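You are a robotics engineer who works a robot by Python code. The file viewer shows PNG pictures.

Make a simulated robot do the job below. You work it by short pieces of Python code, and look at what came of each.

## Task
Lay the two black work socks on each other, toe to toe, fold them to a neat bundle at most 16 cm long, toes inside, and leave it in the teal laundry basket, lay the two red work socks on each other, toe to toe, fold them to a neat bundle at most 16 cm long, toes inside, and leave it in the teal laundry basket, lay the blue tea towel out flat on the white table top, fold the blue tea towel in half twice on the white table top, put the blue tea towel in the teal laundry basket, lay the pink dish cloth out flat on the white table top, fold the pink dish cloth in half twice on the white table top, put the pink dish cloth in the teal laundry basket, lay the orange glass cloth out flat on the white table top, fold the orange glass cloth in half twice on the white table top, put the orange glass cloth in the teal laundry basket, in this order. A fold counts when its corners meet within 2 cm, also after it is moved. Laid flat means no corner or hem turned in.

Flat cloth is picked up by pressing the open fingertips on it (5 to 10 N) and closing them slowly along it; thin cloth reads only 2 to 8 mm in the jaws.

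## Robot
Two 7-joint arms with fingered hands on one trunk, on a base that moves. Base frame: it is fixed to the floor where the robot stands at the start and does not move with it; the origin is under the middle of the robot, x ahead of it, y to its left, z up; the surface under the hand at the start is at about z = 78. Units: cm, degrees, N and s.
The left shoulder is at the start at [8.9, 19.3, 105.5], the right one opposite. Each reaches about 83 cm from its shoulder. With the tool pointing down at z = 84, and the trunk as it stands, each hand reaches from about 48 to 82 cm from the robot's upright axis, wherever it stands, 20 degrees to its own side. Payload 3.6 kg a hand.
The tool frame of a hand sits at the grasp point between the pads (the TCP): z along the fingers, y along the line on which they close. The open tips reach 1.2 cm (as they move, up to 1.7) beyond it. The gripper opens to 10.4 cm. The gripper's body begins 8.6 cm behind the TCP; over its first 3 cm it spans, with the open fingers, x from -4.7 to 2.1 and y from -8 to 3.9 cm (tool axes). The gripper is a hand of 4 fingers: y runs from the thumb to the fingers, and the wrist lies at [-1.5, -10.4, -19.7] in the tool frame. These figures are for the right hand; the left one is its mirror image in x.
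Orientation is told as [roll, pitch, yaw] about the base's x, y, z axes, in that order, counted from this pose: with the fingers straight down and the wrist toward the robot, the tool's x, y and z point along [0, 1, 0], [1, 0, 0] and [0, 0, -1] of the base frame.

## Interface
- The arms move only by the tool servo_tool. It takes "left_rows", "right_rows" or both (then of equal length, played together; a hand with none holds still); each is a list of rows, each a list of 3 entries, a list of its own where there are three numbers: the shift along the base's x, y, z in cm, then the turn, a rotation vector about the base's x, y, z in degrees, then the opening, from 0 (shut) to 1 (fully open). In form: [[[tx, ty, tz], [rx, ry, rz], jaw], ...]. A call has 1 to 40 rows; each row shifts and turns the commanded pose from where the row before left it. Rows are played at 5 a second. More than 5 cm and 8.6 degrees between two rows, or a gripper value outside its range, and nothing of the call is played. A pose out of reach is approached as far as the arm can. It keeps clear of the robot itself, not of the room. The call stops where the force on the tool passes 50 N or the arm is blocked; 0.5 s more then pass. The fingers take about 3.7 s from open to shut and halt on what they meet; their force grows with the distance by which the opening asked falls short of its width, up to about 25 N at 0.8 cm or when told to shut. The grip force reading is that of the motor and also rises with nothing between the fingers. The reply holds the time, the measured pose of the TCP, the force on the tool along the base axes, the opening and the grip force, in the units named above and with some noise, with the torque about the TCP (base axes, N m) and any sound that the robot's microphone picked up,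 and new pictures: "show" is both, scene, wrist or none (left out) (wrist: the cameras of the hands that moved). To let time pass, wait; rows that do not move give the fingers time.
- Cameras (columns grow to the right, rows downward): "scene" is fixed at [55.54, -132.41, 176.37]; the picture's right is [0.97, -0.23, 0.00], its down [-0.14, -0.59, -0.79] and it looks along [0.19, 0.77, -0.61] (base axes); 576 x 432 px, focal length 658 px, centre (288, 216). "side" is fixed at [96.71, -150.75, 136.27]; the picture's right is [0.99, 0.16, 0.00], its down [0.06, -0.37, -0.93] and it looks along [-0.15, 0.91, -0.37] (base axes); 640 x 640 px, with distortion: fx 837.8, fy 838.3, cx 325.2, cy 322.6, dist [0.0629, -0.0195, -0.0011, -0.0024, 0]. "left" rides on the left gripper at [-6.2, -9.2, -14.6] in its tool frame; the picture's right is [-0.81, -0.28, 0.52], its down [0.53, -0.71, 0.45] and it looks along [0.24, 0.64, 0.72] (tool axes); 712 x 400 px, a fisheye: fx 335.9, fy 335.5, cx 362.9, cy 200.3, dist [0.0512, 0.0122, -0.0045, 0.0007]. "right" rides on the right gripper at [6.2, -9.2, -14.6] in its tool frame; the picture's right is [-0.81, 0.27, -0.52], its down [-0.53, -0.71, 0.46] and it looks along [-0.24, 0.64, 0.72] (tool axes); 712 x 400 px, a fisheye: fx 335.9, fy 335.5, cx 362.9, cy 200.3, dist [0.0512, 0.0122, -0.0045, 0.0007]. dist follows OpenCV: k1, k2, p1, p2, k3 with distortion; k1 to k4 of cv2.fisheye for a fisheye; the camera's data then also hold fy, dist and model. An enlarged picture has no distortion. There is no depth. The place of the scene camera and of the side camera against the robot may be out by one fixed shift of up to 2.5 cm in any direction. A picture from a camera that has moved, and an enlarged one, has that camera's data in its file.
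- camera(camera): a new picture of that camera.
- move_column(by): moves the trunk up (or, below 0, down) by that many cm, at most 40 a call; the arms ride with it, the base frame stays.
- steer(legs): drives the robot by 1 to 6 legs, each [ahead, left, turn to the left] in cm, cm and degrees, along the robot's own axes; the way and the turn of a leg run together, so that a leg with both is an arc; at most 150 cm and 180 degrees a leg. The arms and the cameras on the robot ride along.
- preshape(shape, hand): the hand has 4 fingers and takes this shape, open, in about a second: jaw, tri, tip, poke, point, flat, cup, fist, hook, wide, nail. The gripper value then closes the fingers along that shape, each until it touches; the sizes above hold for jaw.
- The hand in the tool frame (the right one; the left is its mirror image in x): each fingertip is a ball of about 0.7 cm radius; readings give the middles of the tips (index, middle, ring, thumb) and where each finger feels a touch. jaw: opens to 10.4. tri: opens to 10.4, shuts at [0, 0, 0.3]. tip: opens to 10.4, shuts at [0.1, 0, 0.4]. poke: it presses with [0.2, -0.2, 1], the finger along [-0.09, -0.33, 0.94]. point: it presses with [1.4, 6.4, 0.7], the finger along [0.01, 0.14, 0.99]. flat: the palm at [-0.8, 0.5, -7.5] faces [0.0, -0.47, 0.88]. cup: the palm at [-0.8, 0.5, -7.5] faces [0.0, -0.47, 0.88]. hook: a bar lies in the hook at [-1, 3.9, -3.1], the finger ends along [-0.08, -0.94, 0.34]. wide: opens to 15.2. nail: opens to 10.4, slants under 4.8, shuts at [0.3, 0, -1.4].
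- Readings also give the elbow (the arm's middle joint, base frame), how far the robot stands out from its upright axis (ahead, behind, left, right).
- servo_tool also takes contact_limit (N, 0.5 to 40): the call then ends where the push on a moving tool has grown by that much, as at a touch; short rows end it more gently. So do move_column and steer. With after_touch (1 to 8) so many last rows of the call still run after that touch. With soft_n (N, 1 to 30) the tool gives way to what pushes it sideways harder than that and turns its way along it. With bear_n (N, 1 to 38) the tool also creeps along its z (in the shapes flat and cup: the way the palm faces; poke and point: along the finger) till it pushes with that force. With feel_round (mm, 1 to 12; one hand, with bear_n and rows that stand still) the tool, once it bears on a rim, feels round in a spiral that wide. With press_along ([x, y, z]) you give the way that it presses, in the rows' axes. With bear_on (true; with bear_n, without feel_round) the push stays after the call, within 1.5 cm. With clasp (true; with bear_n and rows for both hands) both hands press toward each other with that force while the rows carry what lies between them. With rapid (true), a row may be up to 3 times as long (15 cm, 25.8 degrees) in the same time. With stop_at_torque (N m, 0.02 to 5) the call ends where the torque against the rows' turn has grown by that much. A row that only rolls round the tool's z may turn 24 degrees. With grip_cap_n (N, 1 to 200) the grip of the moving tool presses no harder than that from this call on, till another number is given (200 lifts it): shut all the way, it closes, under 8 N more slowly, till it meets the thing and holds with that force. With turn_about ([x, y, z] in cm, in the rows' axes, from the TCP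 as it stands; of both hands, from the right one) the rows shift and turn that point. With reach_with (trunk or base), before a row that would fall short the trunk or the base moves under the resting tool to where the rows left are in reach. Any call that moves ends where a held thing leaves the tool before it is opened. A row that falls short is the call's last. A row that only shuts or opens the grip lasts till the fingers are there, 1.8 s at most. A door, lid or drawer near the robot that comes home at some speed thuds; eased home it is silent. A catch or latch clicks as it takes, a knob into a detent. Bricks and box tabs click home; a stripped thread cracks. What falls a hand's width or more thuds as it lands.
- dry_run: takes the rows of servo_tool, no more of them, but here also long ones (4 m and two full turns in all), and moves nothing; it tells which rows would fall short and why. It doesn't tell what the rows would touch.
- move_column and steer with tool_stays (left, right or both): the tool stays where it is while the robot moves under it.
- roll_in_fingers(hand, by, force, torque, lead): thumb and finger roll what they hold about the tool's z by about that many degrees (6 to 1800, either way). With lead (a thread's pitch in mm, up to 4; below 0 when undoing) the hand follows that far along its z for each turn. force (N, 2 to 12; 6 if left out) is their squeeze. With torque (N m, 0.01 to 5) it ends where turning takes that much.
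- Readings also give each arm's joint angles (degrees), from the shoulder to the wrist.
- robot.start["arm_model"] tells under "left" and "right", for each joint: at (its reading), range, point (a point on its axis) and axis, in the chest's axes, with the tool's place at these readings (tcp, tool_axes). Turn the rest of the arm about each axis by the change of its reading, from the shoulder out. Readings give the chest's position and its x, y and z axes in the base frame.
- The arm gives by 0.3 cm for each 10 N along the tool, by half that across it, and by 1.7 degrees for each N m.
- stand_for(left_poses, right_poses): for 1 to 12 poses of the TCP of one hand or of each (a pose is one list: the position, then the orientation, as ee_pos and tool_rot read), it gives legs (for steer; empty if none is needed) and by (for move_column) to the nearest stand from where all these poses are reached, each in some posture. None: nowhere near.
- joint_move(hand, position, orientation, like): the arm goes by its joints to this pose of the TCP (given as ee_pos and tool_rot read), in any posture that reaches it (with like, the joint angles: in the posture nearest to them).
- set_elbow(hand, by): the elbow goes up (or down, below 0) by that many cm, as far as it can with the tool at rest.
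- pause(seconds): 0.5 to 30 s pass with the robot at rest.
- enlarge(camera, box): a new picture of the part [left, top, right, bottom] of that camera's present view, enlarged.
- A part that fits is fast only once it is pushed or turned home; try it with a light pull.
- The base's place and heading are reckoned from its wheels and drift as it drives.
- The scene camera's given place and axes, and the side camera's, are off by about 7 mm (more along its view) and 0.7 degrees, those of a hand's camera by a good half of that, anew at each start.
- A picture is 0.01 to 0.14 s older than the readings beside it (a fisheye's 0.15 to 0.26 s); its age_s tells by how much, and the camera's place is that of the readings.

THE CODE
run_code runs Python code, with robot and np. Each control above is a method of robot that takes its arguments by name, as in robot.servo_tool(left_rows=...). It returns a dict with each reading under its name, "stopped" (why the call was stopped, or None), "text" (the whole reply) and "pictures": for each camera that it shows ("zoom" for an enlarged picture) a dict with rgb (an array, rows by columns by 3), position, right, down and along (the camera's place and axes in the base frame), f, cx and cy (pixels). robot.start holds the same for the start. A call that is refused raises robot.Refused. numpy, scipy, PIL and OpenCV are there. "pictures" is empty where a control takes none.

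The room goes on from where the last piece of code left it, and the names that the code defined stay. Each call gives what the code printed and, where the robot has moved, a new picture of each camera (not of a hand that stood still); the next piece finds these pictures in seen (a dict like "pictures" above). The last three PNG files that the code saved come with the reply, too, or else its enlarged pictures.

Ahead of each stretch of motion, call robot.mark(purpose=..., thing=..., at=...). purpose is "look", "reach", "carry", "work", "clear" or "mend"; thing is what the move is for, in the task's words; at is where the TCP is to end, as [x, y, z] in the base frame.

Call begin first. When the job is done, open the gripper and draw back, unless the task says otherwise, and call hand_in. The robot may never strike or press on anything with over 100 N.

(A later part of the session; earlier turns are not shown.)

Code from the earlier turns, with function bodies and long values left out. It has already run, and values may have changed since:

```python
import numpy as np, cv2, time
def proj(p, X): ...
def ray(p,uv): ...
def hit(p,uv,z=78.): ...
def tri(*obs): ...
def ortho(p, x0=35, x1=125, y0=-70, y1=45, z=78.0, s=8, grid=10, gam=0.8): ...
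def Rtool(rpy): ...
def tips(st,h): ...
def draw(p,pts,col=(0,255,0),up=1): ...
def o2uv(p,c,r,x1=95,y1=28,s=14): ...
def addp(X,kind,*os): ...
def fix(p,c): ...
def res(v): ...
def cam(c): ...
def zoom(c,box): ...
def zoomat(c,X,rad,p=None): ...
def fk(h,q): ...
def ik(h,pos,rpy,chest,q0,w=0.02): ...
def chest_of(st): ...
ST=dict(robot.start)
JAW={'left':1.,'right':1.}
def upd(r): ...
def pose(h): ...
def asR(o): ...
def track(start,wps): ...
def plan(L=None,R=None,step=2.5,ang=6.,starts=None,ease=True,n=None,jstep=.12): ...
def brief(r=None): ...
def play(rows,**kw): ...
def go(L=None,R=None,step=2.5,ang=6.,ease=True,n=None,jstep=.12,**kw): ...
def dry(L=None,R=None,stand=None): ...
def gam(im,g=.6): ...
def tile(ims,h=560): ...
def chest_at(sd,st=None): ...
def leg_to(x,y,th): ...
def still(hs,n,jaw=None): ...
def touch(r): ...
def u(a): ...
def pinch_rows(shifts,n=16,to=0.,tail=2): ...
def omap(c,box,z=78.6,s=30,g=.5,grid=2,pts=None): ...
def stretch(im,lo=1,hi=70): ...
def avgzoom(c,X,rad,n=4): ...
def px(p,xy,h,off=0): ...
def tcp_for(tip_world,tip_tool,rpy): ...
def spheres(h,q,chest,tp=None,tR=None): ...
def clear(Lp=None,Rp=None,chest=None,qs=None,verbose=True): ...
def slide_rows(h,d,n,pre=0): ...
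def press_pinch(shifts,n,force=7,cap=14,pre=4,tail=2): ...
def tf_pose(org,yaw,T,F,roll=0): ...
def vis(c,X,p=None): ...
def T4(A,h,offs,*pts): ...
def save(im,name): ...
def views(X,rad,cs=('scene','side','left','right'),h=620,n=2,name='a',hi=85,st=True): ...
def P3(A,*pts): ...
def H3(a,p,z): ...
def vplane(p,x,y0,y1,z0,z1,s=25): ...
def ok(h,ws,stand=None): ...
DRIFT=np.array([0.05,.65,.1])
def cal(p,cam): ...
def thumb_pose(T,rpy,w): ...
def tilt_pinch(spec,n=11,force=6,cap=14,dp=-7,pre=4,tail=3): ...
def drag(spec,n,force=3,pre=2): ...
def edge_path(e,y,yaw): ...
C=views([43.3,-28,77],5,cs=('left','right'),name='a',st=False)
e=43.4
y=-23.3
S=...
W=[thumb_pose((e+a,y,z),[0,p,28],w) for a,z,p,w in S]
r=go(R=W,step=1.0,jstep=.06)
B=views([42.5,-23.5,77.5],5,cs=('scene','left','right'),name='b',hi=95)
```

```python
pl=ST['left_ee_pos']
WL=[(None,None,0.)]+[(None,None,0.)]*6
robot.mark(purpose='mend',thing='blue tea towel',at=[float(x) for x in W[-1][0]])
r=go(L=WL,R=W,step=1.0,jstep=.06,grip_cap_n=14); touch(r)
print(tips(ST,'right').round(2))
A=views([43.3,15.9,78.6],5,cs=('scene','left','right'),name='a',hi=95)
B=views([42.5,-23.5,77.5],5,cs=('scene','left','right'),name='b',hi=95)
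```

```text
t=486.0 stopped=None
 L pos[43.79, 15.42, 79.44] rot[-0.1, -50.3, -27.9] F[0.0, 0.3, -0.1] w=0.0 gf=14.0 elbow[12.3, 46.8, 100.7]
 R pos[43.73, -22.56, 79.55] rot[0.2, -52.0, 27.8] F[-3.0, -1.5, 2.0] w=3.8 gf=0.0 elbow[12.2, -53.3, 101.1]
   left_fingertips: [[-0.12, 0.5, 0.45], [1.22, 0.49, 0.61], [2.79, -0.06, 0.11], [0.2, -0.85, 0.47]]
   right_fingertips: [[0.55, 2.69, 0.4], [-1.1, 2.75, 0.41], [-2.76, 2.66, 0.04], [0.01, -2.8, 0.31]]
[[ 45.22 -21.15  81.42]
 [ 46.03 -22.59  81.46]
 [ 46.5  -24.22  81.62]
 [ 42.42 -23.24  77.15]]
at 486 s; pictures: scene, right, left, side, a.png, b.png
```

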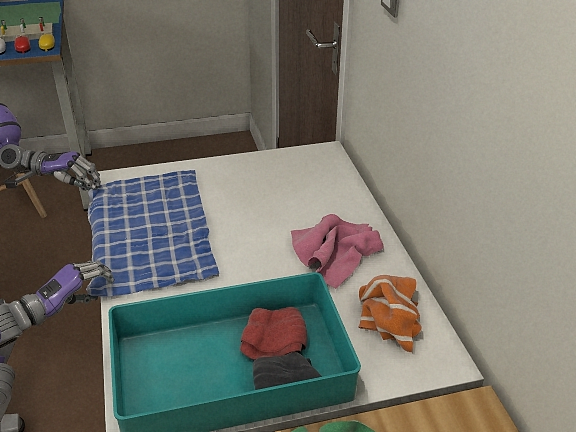

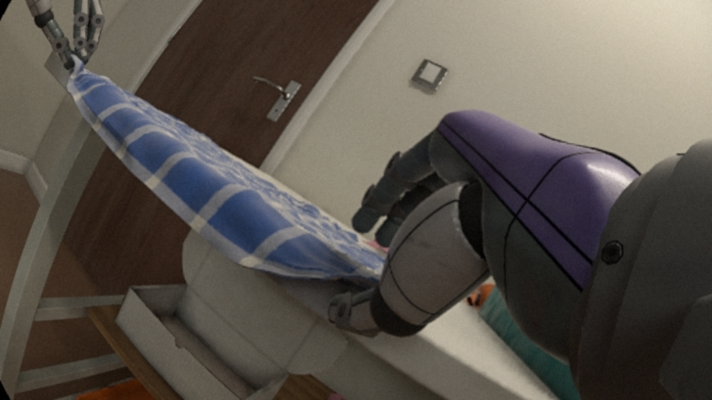

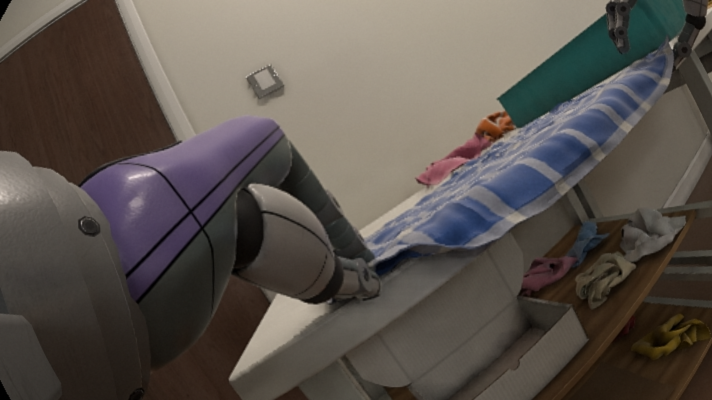

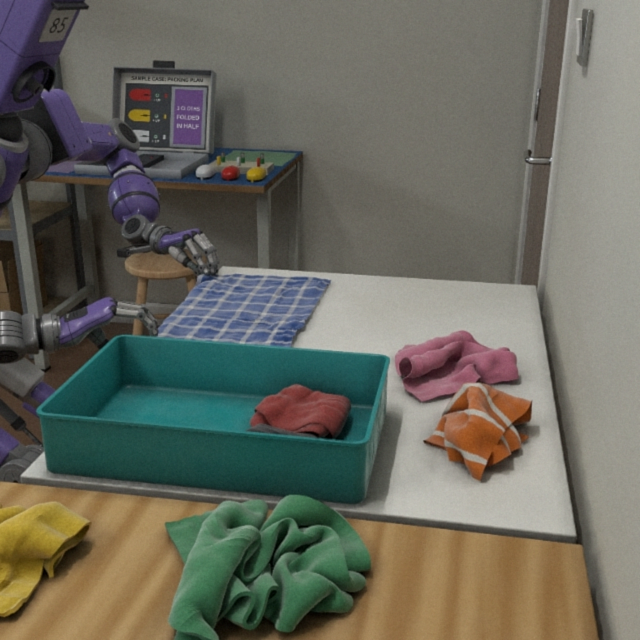

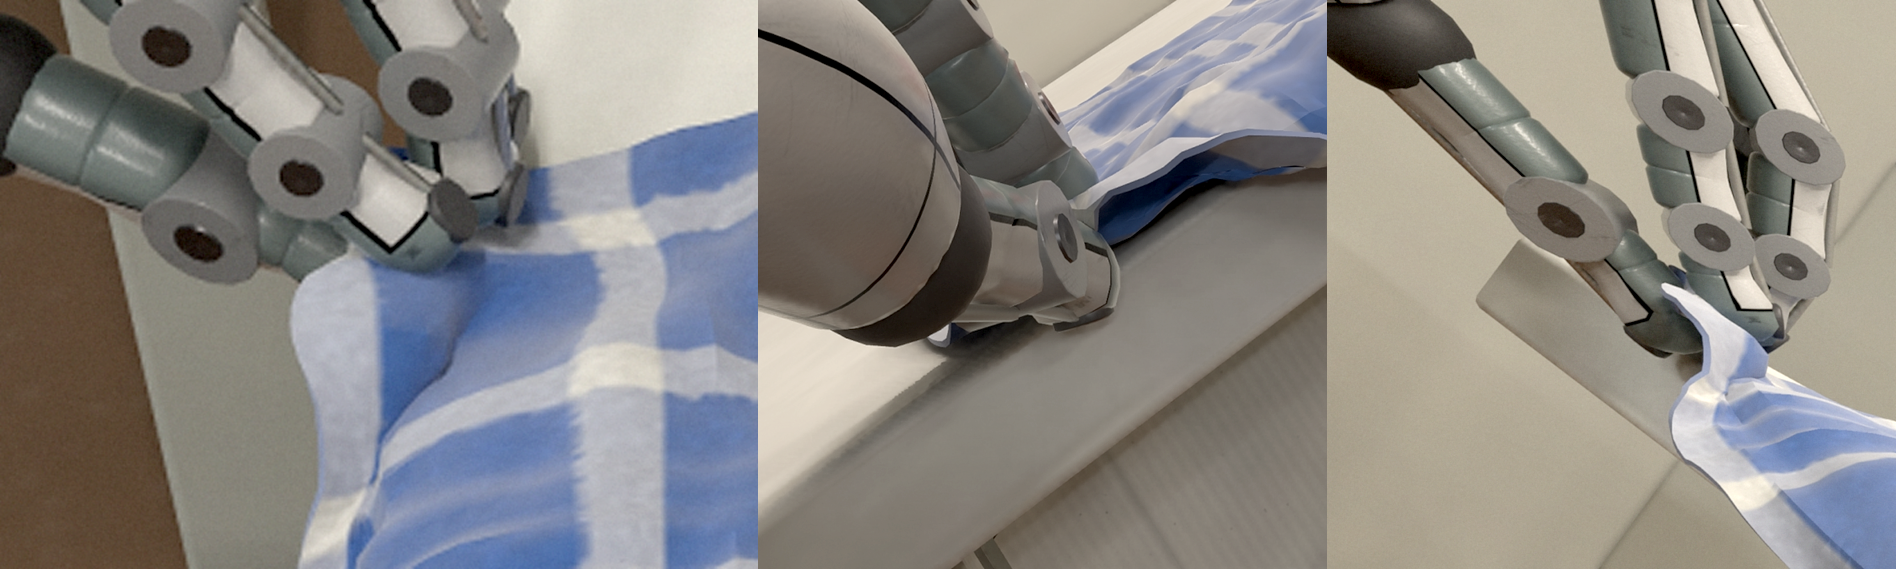

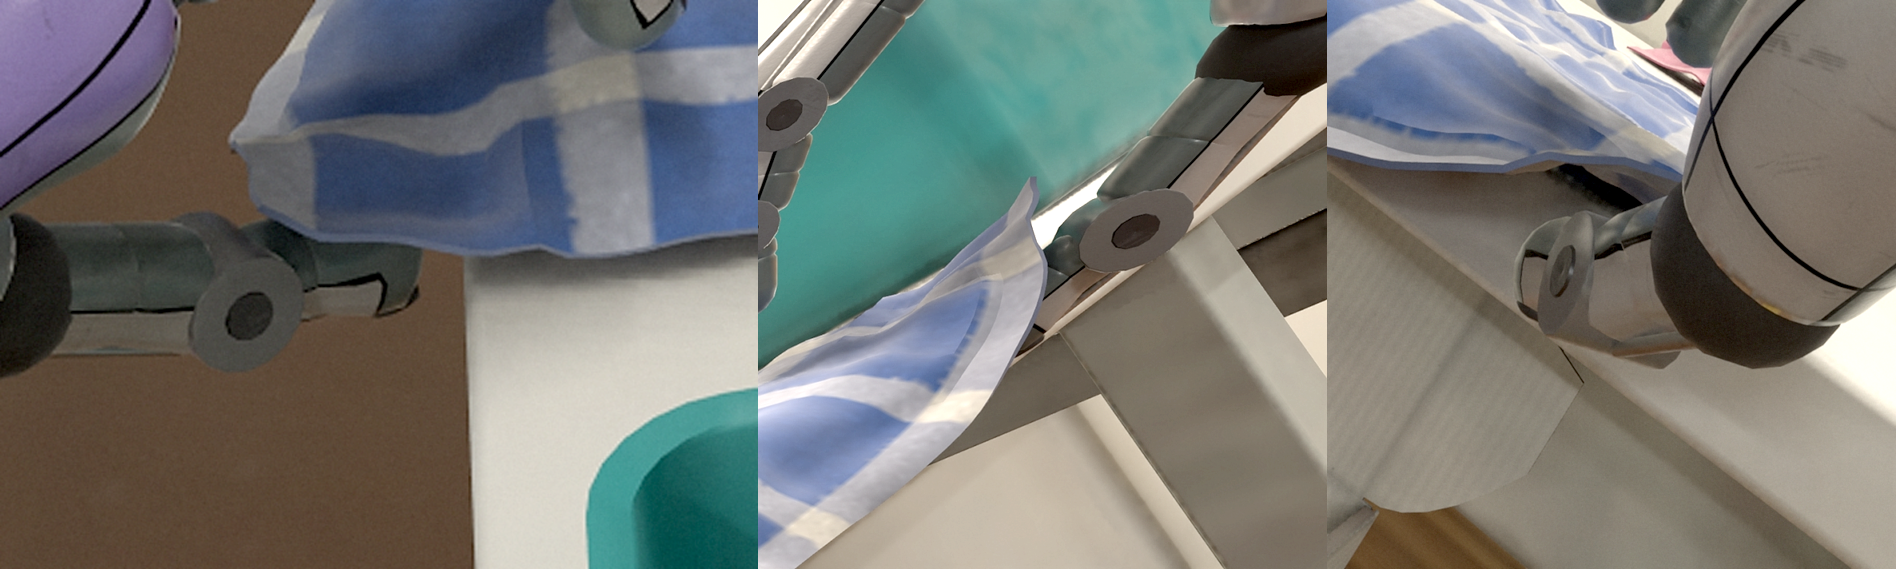

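```python
W=[thumb_pose((42.45,-23.3,78.55),[0,-50,28],0.)]
robot.mark(purpose='reach',thing='blue tea towel',at=[float(x) for x in W[-1][0]])
r=go(R=[W[0],(None,None,0.)],n=9,grip_cap_n=14); r=play(still(['right'],2)); brief(); touch(r)
print(tips(ST,'right').round(2),tips(ST,'left').round(2))
B=views([42.8,-23.5,78.8],5,cs=('scene','left','right'),name='b',hi=95)
im1=omap('scene',(38,78,-32,24),z=78.3,s=16,g=.8,grid=5); im2=omap('side',(38,78,-32,24),z=78.3,s=16,g=.8,grid=5)
save(np.hstack([im1,im2]),'a')
```

```text
t=488.4 stopped=None
 L pos[43.79, 15.42, 79.44] rot[-0.1, -50.3, -27.9] F[0.1, 0.3, 0.0] w=0.0 gf=14.5 elbow[12.3, 46.8, 100.7]
 R pos[42.66, -23.22, 79.3] rot[-0.4, -50.2, 28.3] F[-2.5, -1.5, 2.1] w=0.0 gf=0.8 elbow[11.4, -53.5, 102.0]
t=489.1 stopped=None
 L pos[43.79, 15.42, 79.44] rot[-0.1, -50.3, -27.9] F[0.1, 0.2, 0.0] w=0.0 gf=14.3 elbow[12.3, 46.8, 100.7]
 R pos[42.66, -23.22, 79.3] rot[-0.4, -50.2, 28.3] F[-2.4, -1.6, 1.9] w=0.0 gf=14.1 elbow[11.4, -53.5, 102.0]
   left_fingertips: [[-0.12, 0.5, 0.45], [1.22, 0.49, 0.61], [2.79, -0.06, 0.11], [0.2, -0.85, 0.47]]
   right_fingertips: [[0.79, 0.19, 0.42], [-1.16, 0.2, 0.43], [-2.74, 0.03, 0.01], [-0.01, -0.65, 0.43]]
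[[ 42.68 -22.31  79.17]
 [ 43.61 -24.03  79.18]
 [ 43.97 -25.63  79.33]
 [ 42.59 -23.27  78.53]] [[44.32 15.   79.54]
 [45.05 16.13 79.43]
 [45.14 17.86 79.32]
 [43.72 15.68 78.49]]
at 489 s; pictures: scene, right, side, b.png, a.png
```

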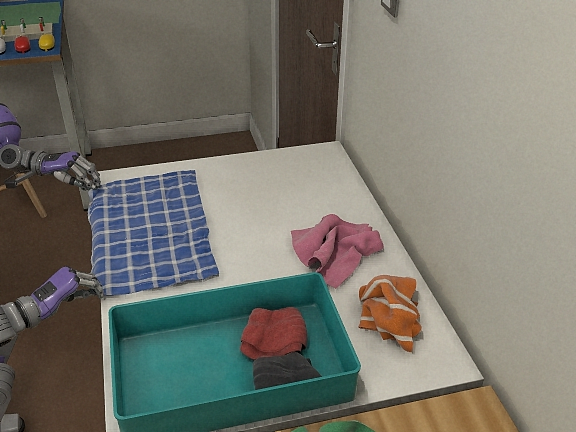

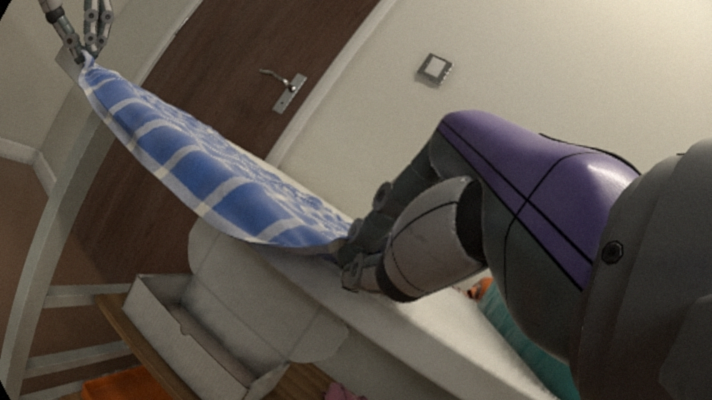

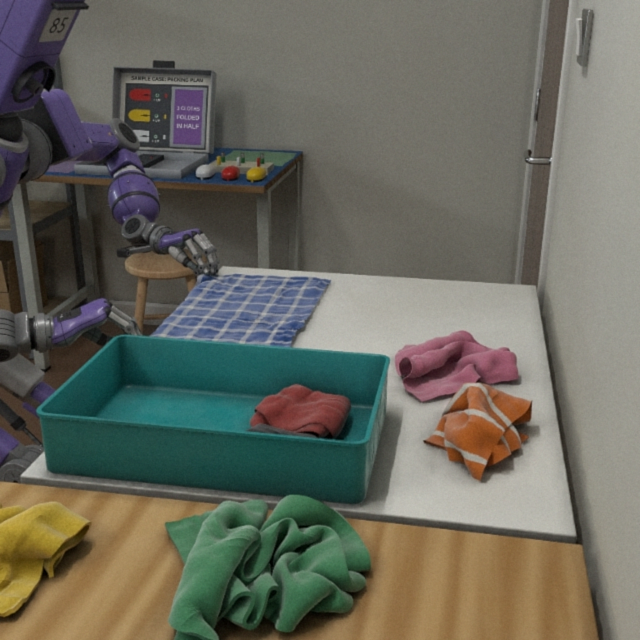

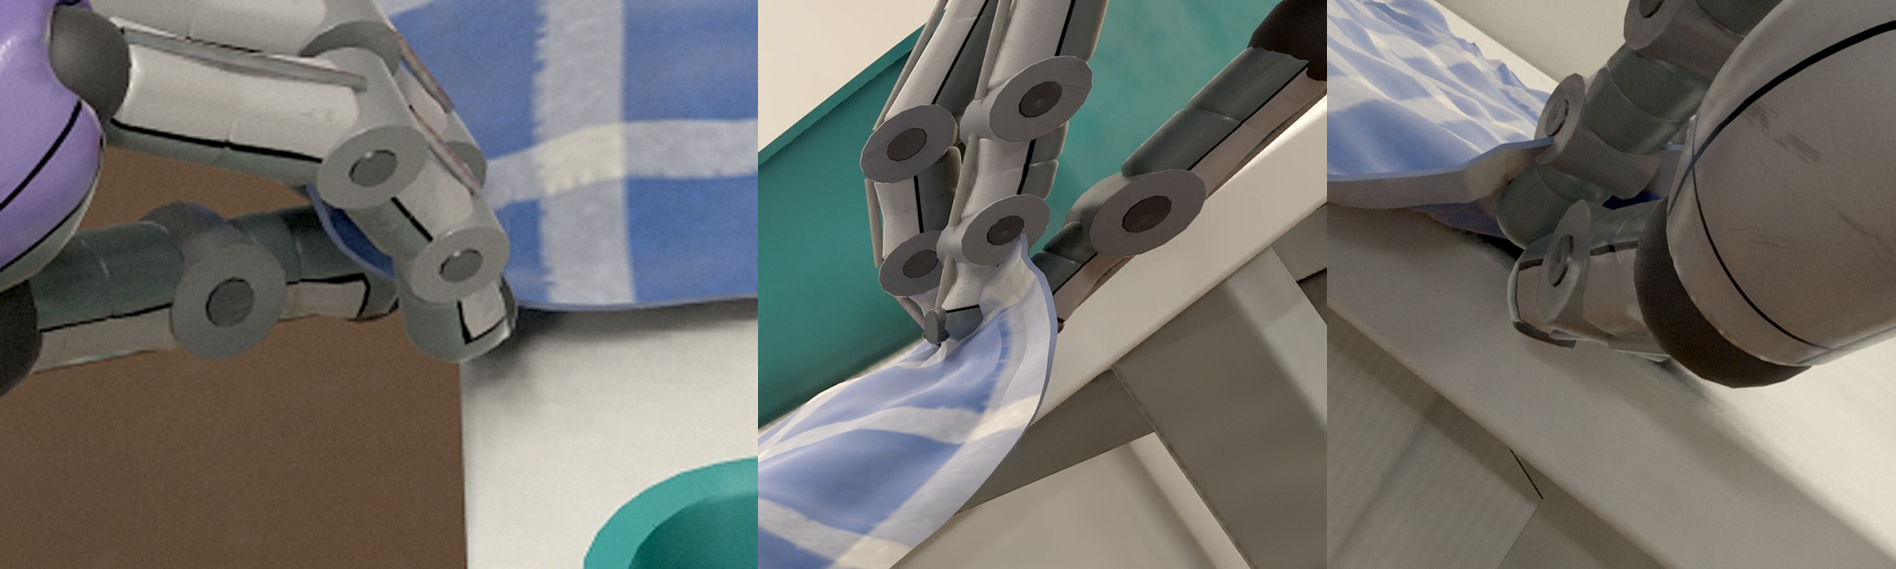

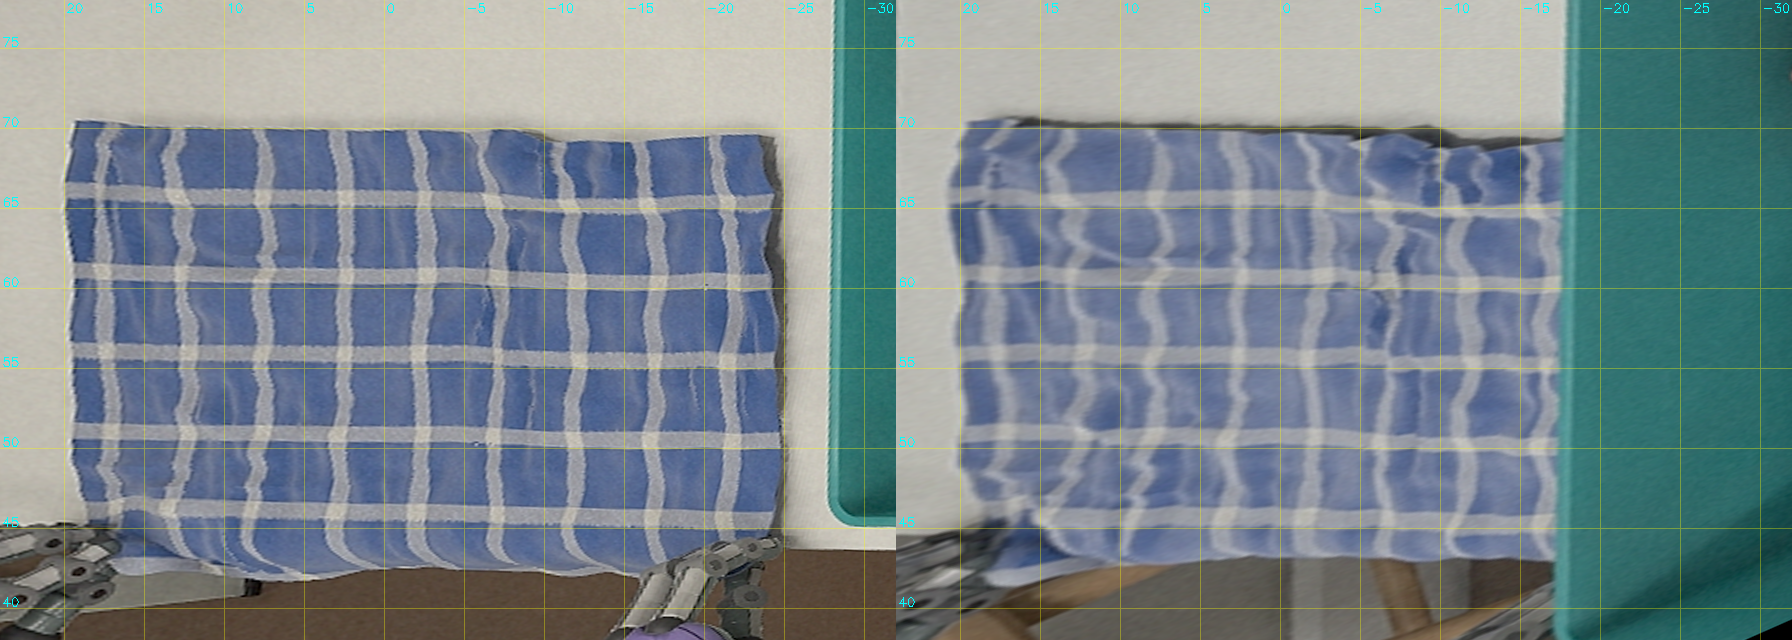

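```python
DRIFT[1]=-.5
def fold_path(T0,T1,s,yaw0,apex=11.,p0=-50,p1=12,roll=10,yaw1=3):
    """s=+1 right hand, -1 left hand; thumb centre path"""
    T0=np.array(T0,float);T1=np.array(T1,float); out=[]
    for f,h,g in [(.10,.33,.08),(.29,.75,.25),(.52,1.,.5),(.75,.78,.75),(.92,.40,.93),(1.,None,1.)]:
        T=T0+(T1-T0)*f
        if h is not None: T[2]=78.3+h*apex+(0 if f<.6 else .4)
        out.append(thumb_pose(T,[s*roll*g,p0+(p1-p0)*g,yaw0+(s*yaw1-yaw0)*g**1.5],0.))
    return out
FL=fold_path((43.7,15.68,78.5),(67.7,15.7,80.3),-1,-28); FR=fold_path((42.6,-23.27,78.5),(65.7,-23.0,80.3),1,28)
for a,b in zip(FL,FR): print(a[0].round(1),np.round(a[1]),b[0].round(1),np.round(b[1]))
print(dry(FL,FR))
```

```text
[46.4 15.5 82.7] [ -1. -45. -27.] [ 45.2 -23.1  82.7] [  1. -45.  27.]
[51.1 15.5 87.2] [ -2. -34. -25.] [ 49.7 -23.   87.2] [  2. -34.  25.]
[56.8 15.5 89.8] [ -5. -19. -19.] [ 55.2 -22.9  89.8] [  5. -19.  19.]
[62.4 15.6 87.6] [ -8.  -4. -12.] [ 60.6 -23.   87.6] [ 8. -4. 12.]
[66.6 15.7 83.3] [-9.  8. -6.] [ 64.6 -23.   83.3] [9. 8. 6.]
[68.5 15.7 80.4] [-10.  12.  -3.] [ 66.5 -23.   80.4] [10. 12.  3.]
every row is in reach
left fingertips at the last pose, as now bent (base frame): [[68.9, 15.4, 79.9], [68.9, 16.8, 79.5], [68.5, 18.5, 79.8], [67.5, 15.9, 80.1]]
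right fingertips at the last pose, as now bent (base frame): [[66.6, -22.1, 80.1], [66.5, -24.1, 79.8], [66.5, -25.8, 79.9], [65.7, -23.0, 80.2]]
at 489 s; pictures: scene, side
```

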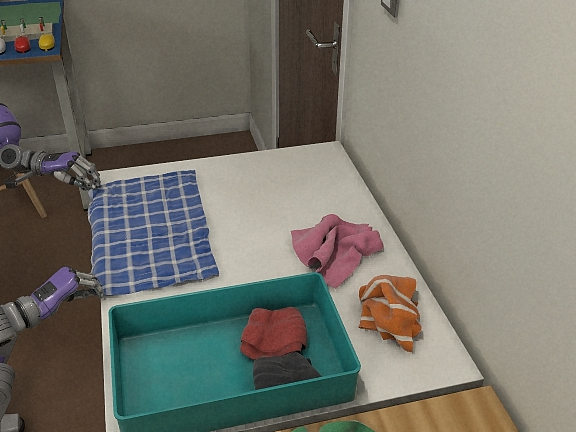

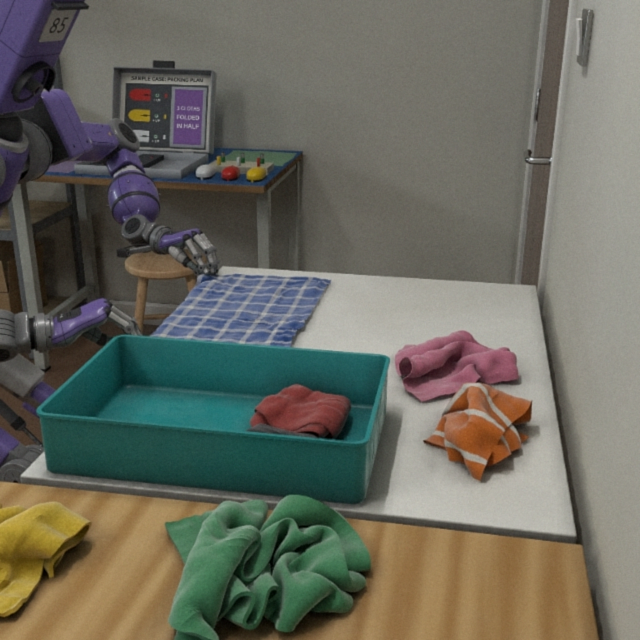

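```python
robot.mark(purpose='work',thing='blue tea towel',at=[float(x) for x in FR[-1][0]])
r=go(L=FL[:5],R=FR[:5],step=1.5,ang=4); touch(r)
im1=omap('scene',(45,78,-32,24),z=78.3,s=16,g=.8,grid=5)
save(im1,'a')
A=views([67,16,80],8,name='b',st=False); B=views([65,-23,80],8,name='c',st=False)
```

```text
t=494.0 stopped=None
 L pos[66.5, 15.69, 83.25] rot[-9.2, 7.7, -5.6] F[-0.2, 0.1, 0.1] w=0.0 gf=14.1 elbow[33.9, 34.7, 100.3]
 R pos[64.62, -22.92, 83.23] rot[9.2, 7.7, 5.4] F[0.4, -0.2, -0.1] w=0.0 gf=14.2 elbow[32.4, -43.0, 102.8]
   left_fingertips: [[-0.12, 0.5, 0.45], [1.21, 0.4, 0.65], [2.79, -0.06, 0.11], [0.13, -0.93, 0.52]]
   right_fingertips: [[0.81, 0.31, 0.41], [-1.13, 0.21, 0.48], [-2.74, 0.03, 0.01], [0.0, -0.6, 0.28]]
at 494 s; pictures: scene, right, left, side, a.png, b.png, c.png
```

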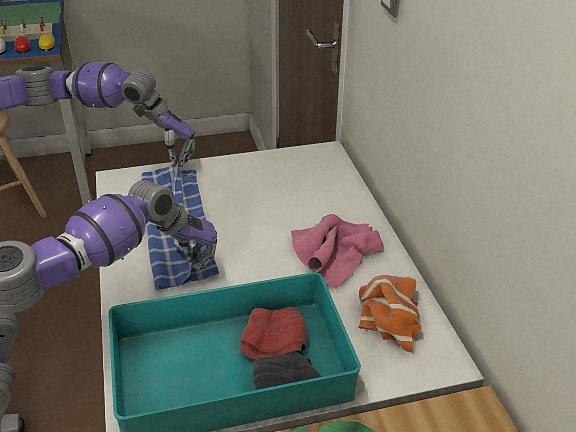

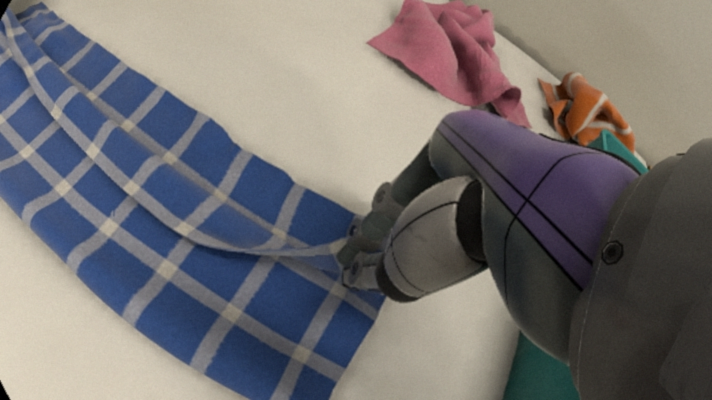

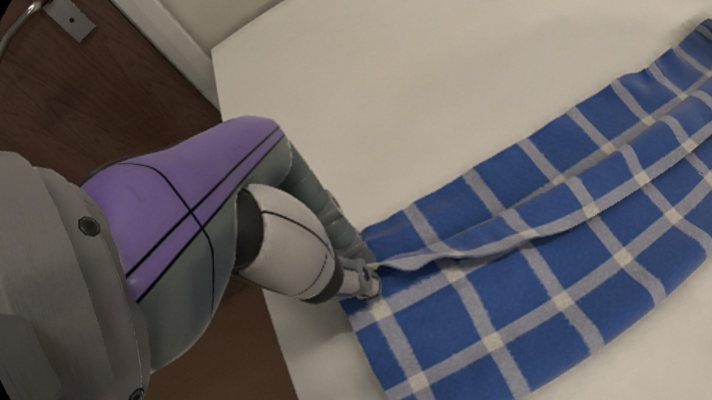

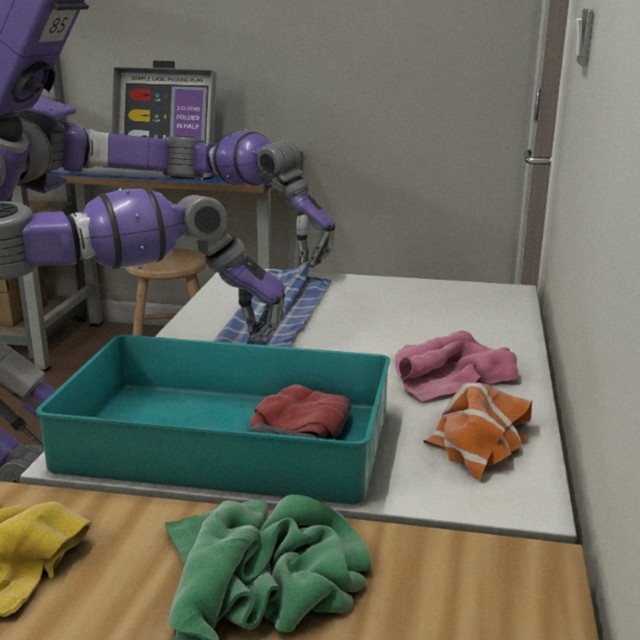

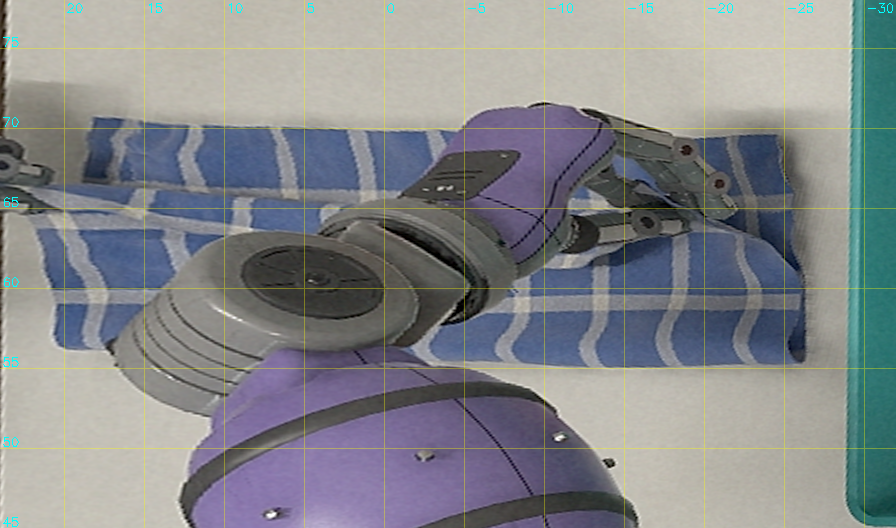

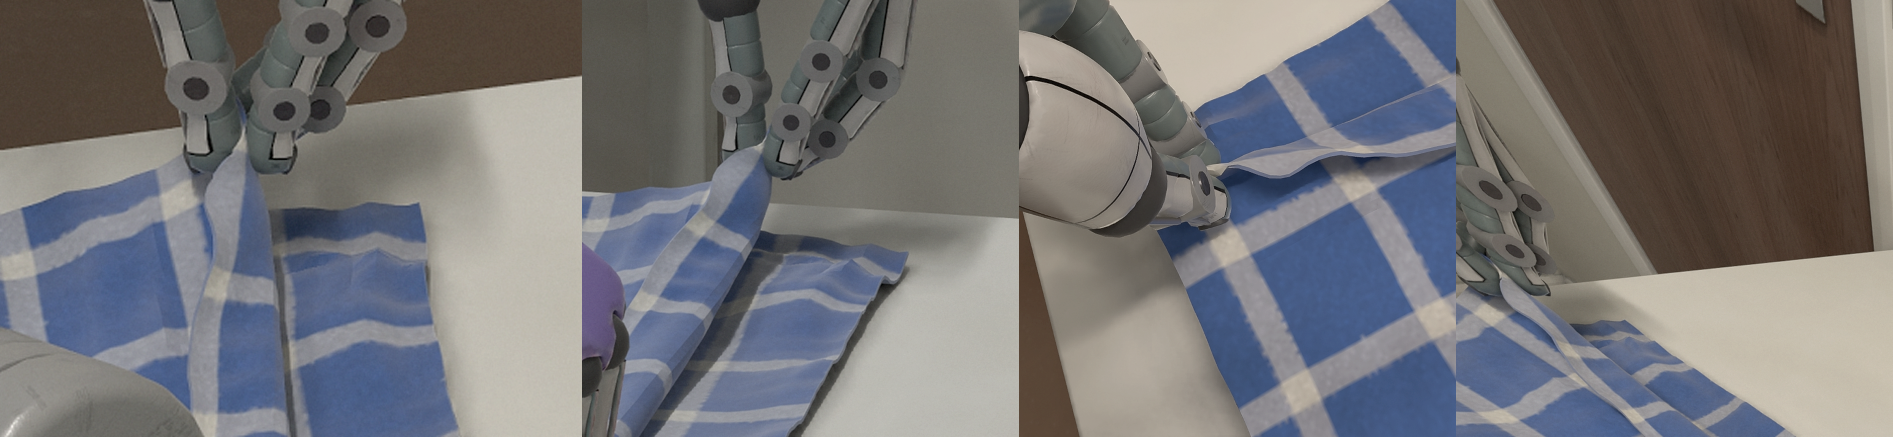

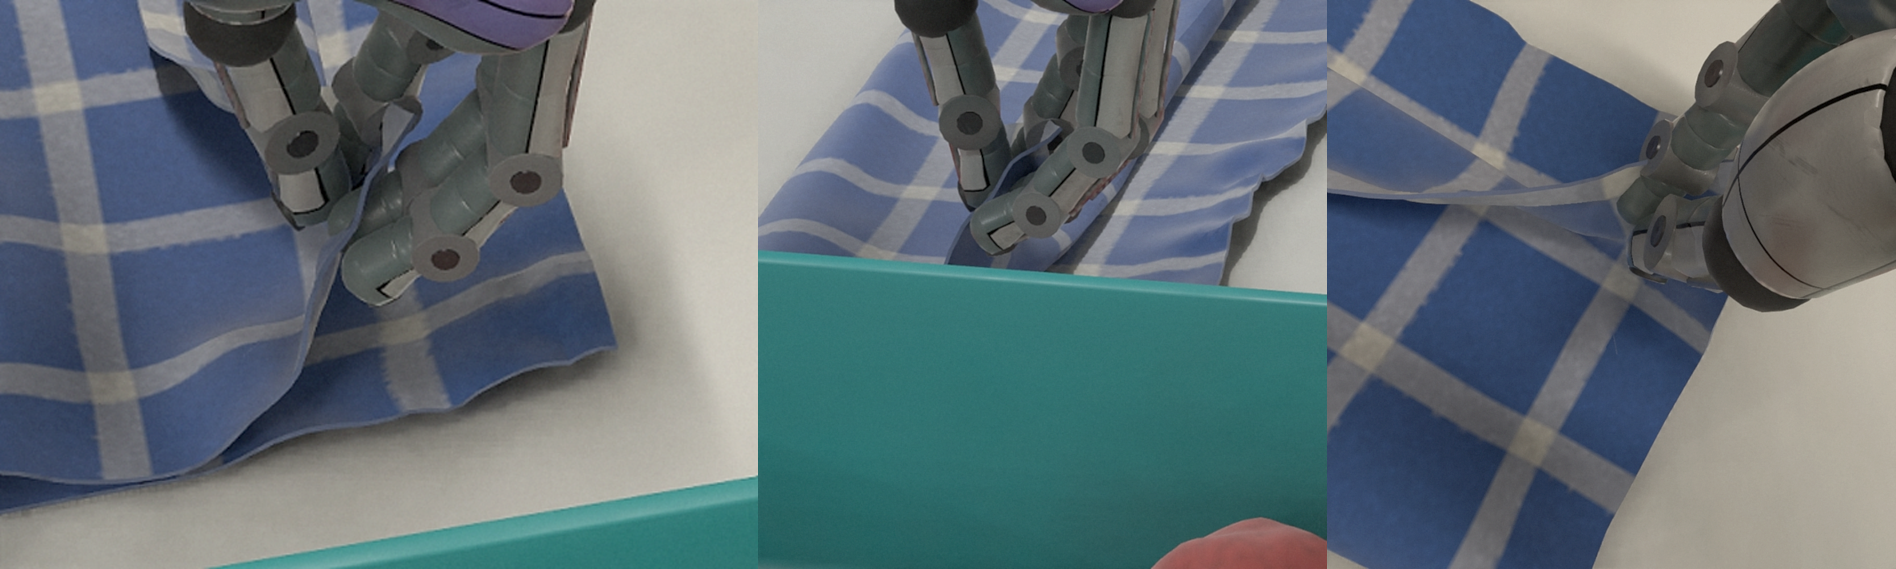

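```python
WL=[thumb_pose((67.3,16.1,82.6),[-12,22,-3],0.)]; WR=[thumb_pose((65.6,-23.3,82.6),[12,22,3],0.)]
print(dry(WL,WR)[:200])
r=go(L=WL,R=WR,step=.6,ang=3); touch(r)
A=views([67,16,80],8,name='b',st=False); B=views([66,-3,80],16,name='c',st=False)
```

```text
every row is in reach
left fingertips at the last pose, as now bent (base frame): [[68.5, 15.8, 82.1], [68.3, 17.1, 81.6], [68.0, 18.8, 81.9], [67.1, 16.1, 82.4]]
right fingertips at the last pose, as
t=495.9 stopped=None
 L pos[68.15, 16.09, 82.57] rot[-12.1, 21.8, -3.1] F[-0.3, -0.2, 0.1] w=0.0 gf=14.0 elbow[37.7, 28.5, 101.7]
 R pos[66.43, -23.34, 82.67] rot[12.4, 22.1, 3.3] F[0.5, 0.2, -0.7] w=0.0 gf=13.9 elbow[36.4, -37.3, 103.1]
   left_fingertips: [[-0.12, 0.5, 0.45], [1.21, 0.4, 0.65], [2.79, -0.06, 0.11], [0.13, -0.93, 0.52]]
   right_fingertips: [[0.81, 0.31, 0.41], [-1.13, 0.21, 0.48], [-2.74, 0.03, 0.01], [0.0, -0.6, 0.28]]
at 496 s; pictures: scene, right, left, side, b.png, c.png
```

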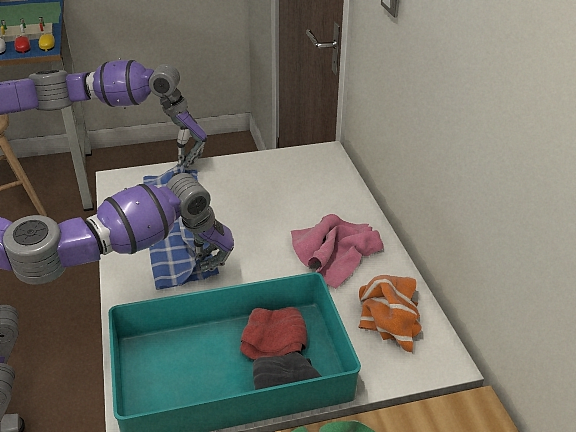

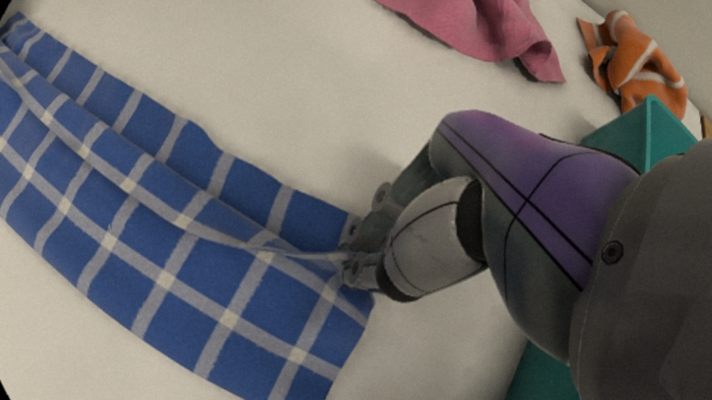

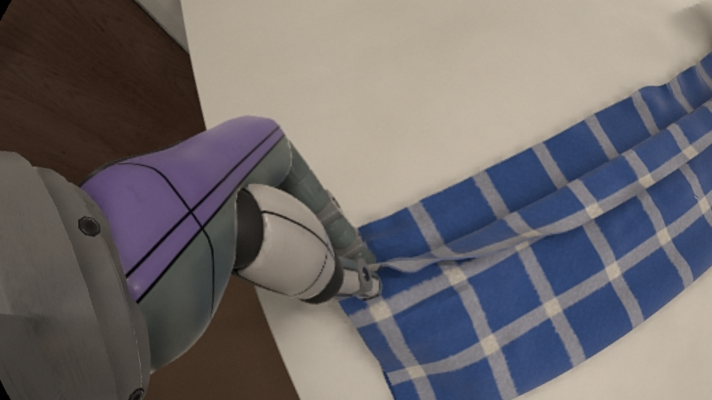

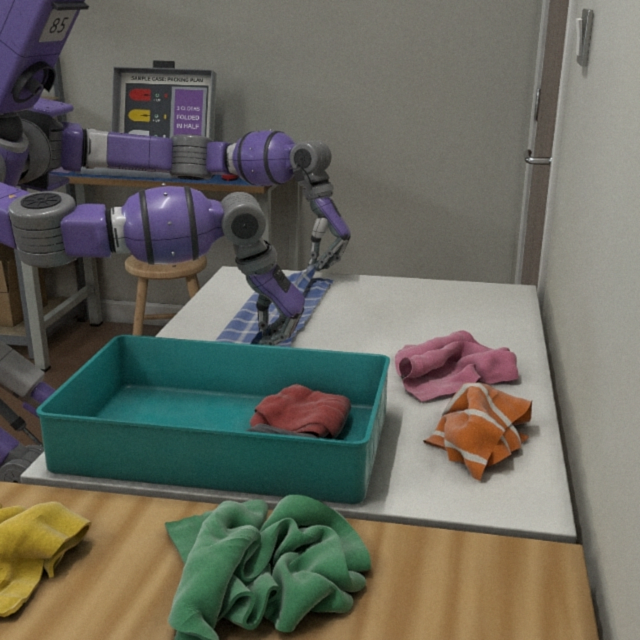

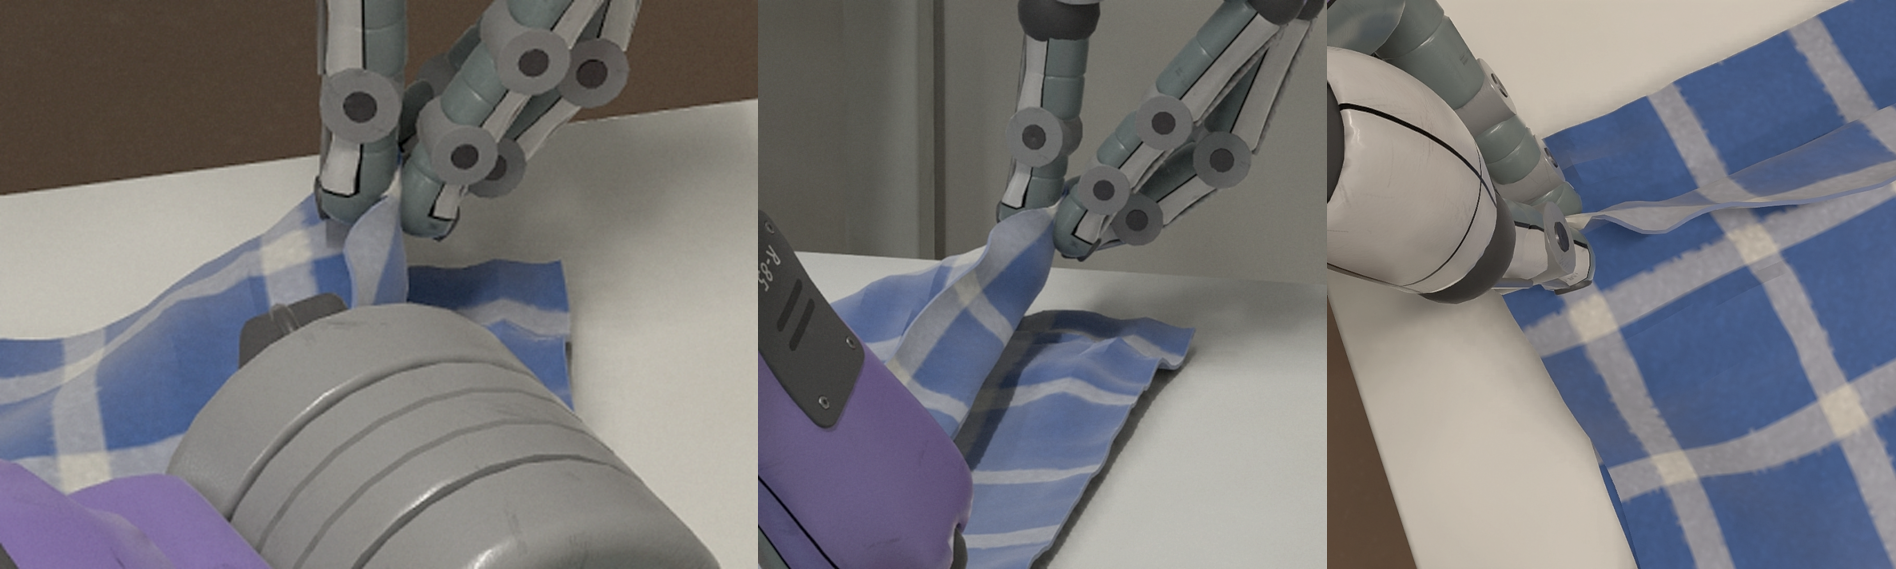

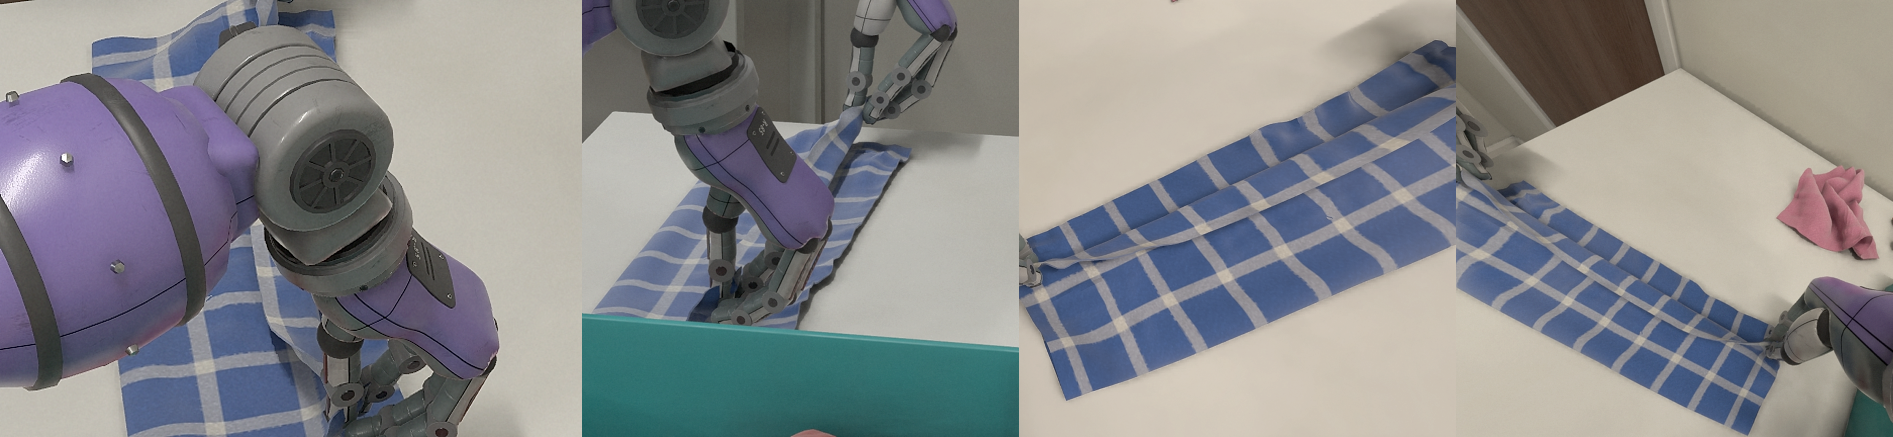

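```python
pl=avgzoom('left',[65,0,80],16,2); pr=avgzoom('right',[65,-6,80],16,2)
ims=[]
for z in (79.,80.5):
    ims.append(np.vstack([ortho(p,54,73,-27,20,z=z,s=20,grid=5,gam=.8) for p in (cam('left'),cam('right'))]))
save(np.hstack(ims),'a')
```

```text
at 496 s; pictures: a.png
```

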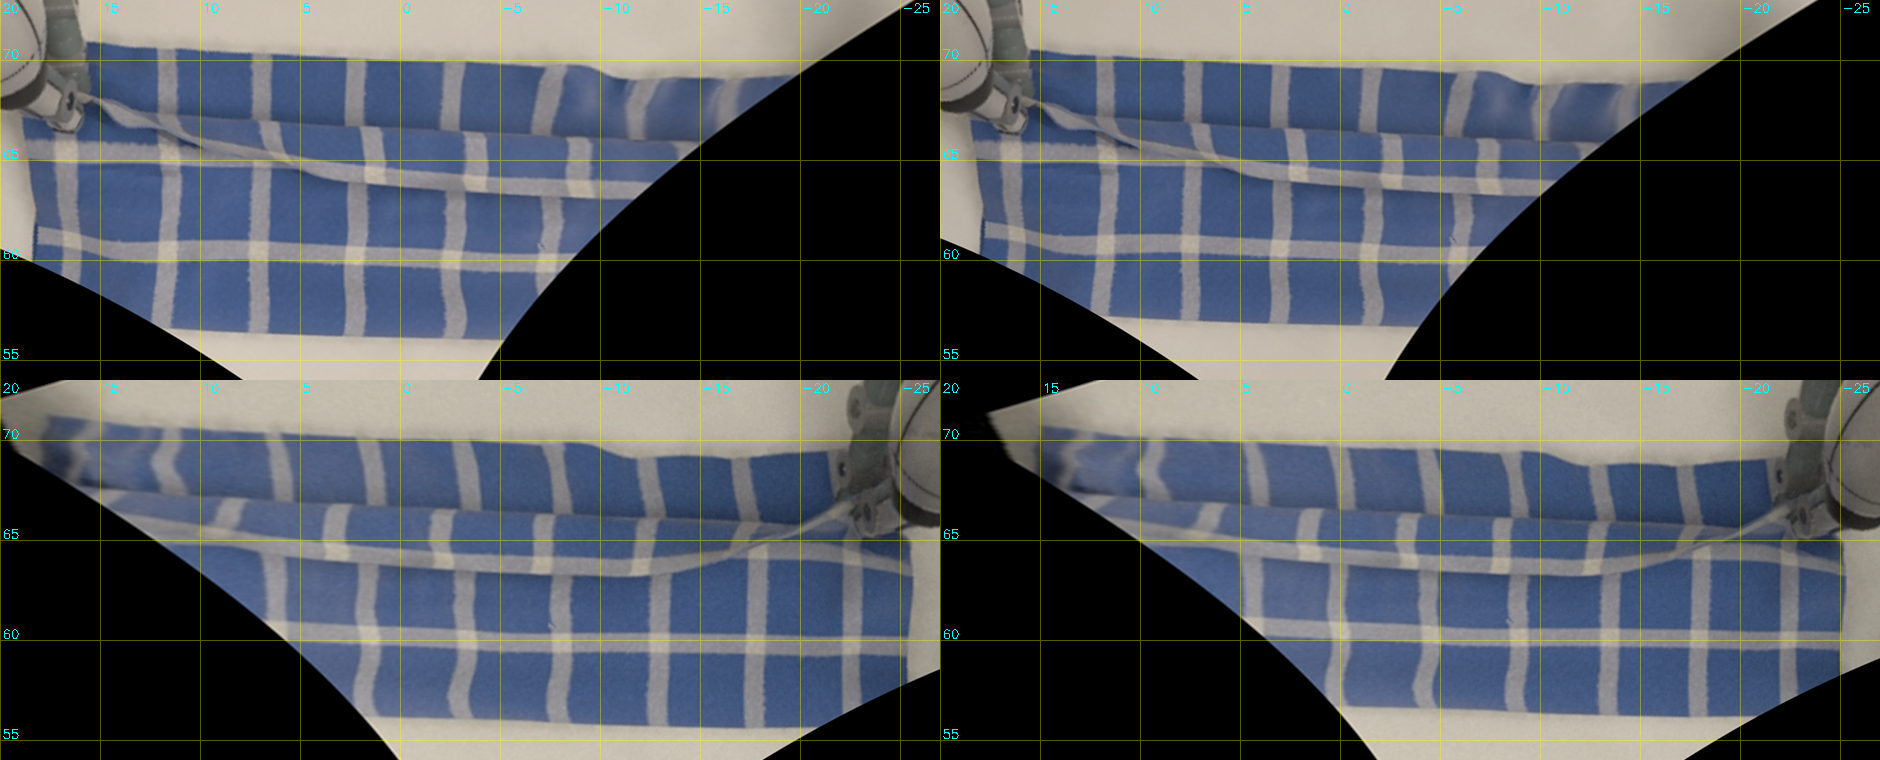

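```python
WL=[thumb_pose((68.0,16.7,83.2),[-12,24,-3],0.)]; WR=[thumb_pose((66.4,-23.9,83.2),[12,24,3],0.)]
print(dry(WL,WR)[:30])
r=go(L=WL,R=WR,n=5); touch(r)
def both(z,box=(54,75,-28,21),s=19):
    return np.hstack([ortho(p,*box,z=z,s=s,grid=5,gam=.8) for p in (cam('left'),cam('right'))])
save(both(80.),'a')
A=views([67,16,80],8,name='b',st=False)
```

```text
every row is in reach
left fin
t=497.4 stopped=None
 L pos[68.73, 16.65, 83.16] rot[-11.9, 24.0, -3.0] F[-0.4, -1.4, 0.1] w=0.0 gf=13.6 elbow[38.6, 26.5, 102.7]
 R pos[67.19, -23.9, 83.05] rot[11.8, 23.9, 2.9] F[0.3, 1.7, -0.9] w=0.0 gf=14.3 elbow[37.4, -35.51, 103.6]
   left_fingertips: [[-0.15, 0.42, 0.39], [1.17, 0.42, 0.48], [2.79, -0.06, 0.11], [0.13, -0.93, 0.52]]
   right_fingertips: [[0.81, 0.31, 0.41], [-1.13, 0.21, 0.48], [-2.74, 0.03, 0.01], [0.0, -0.6, 0.28]]
at 498 s; pictures: scene, right, left, side, a.png, b.png
```

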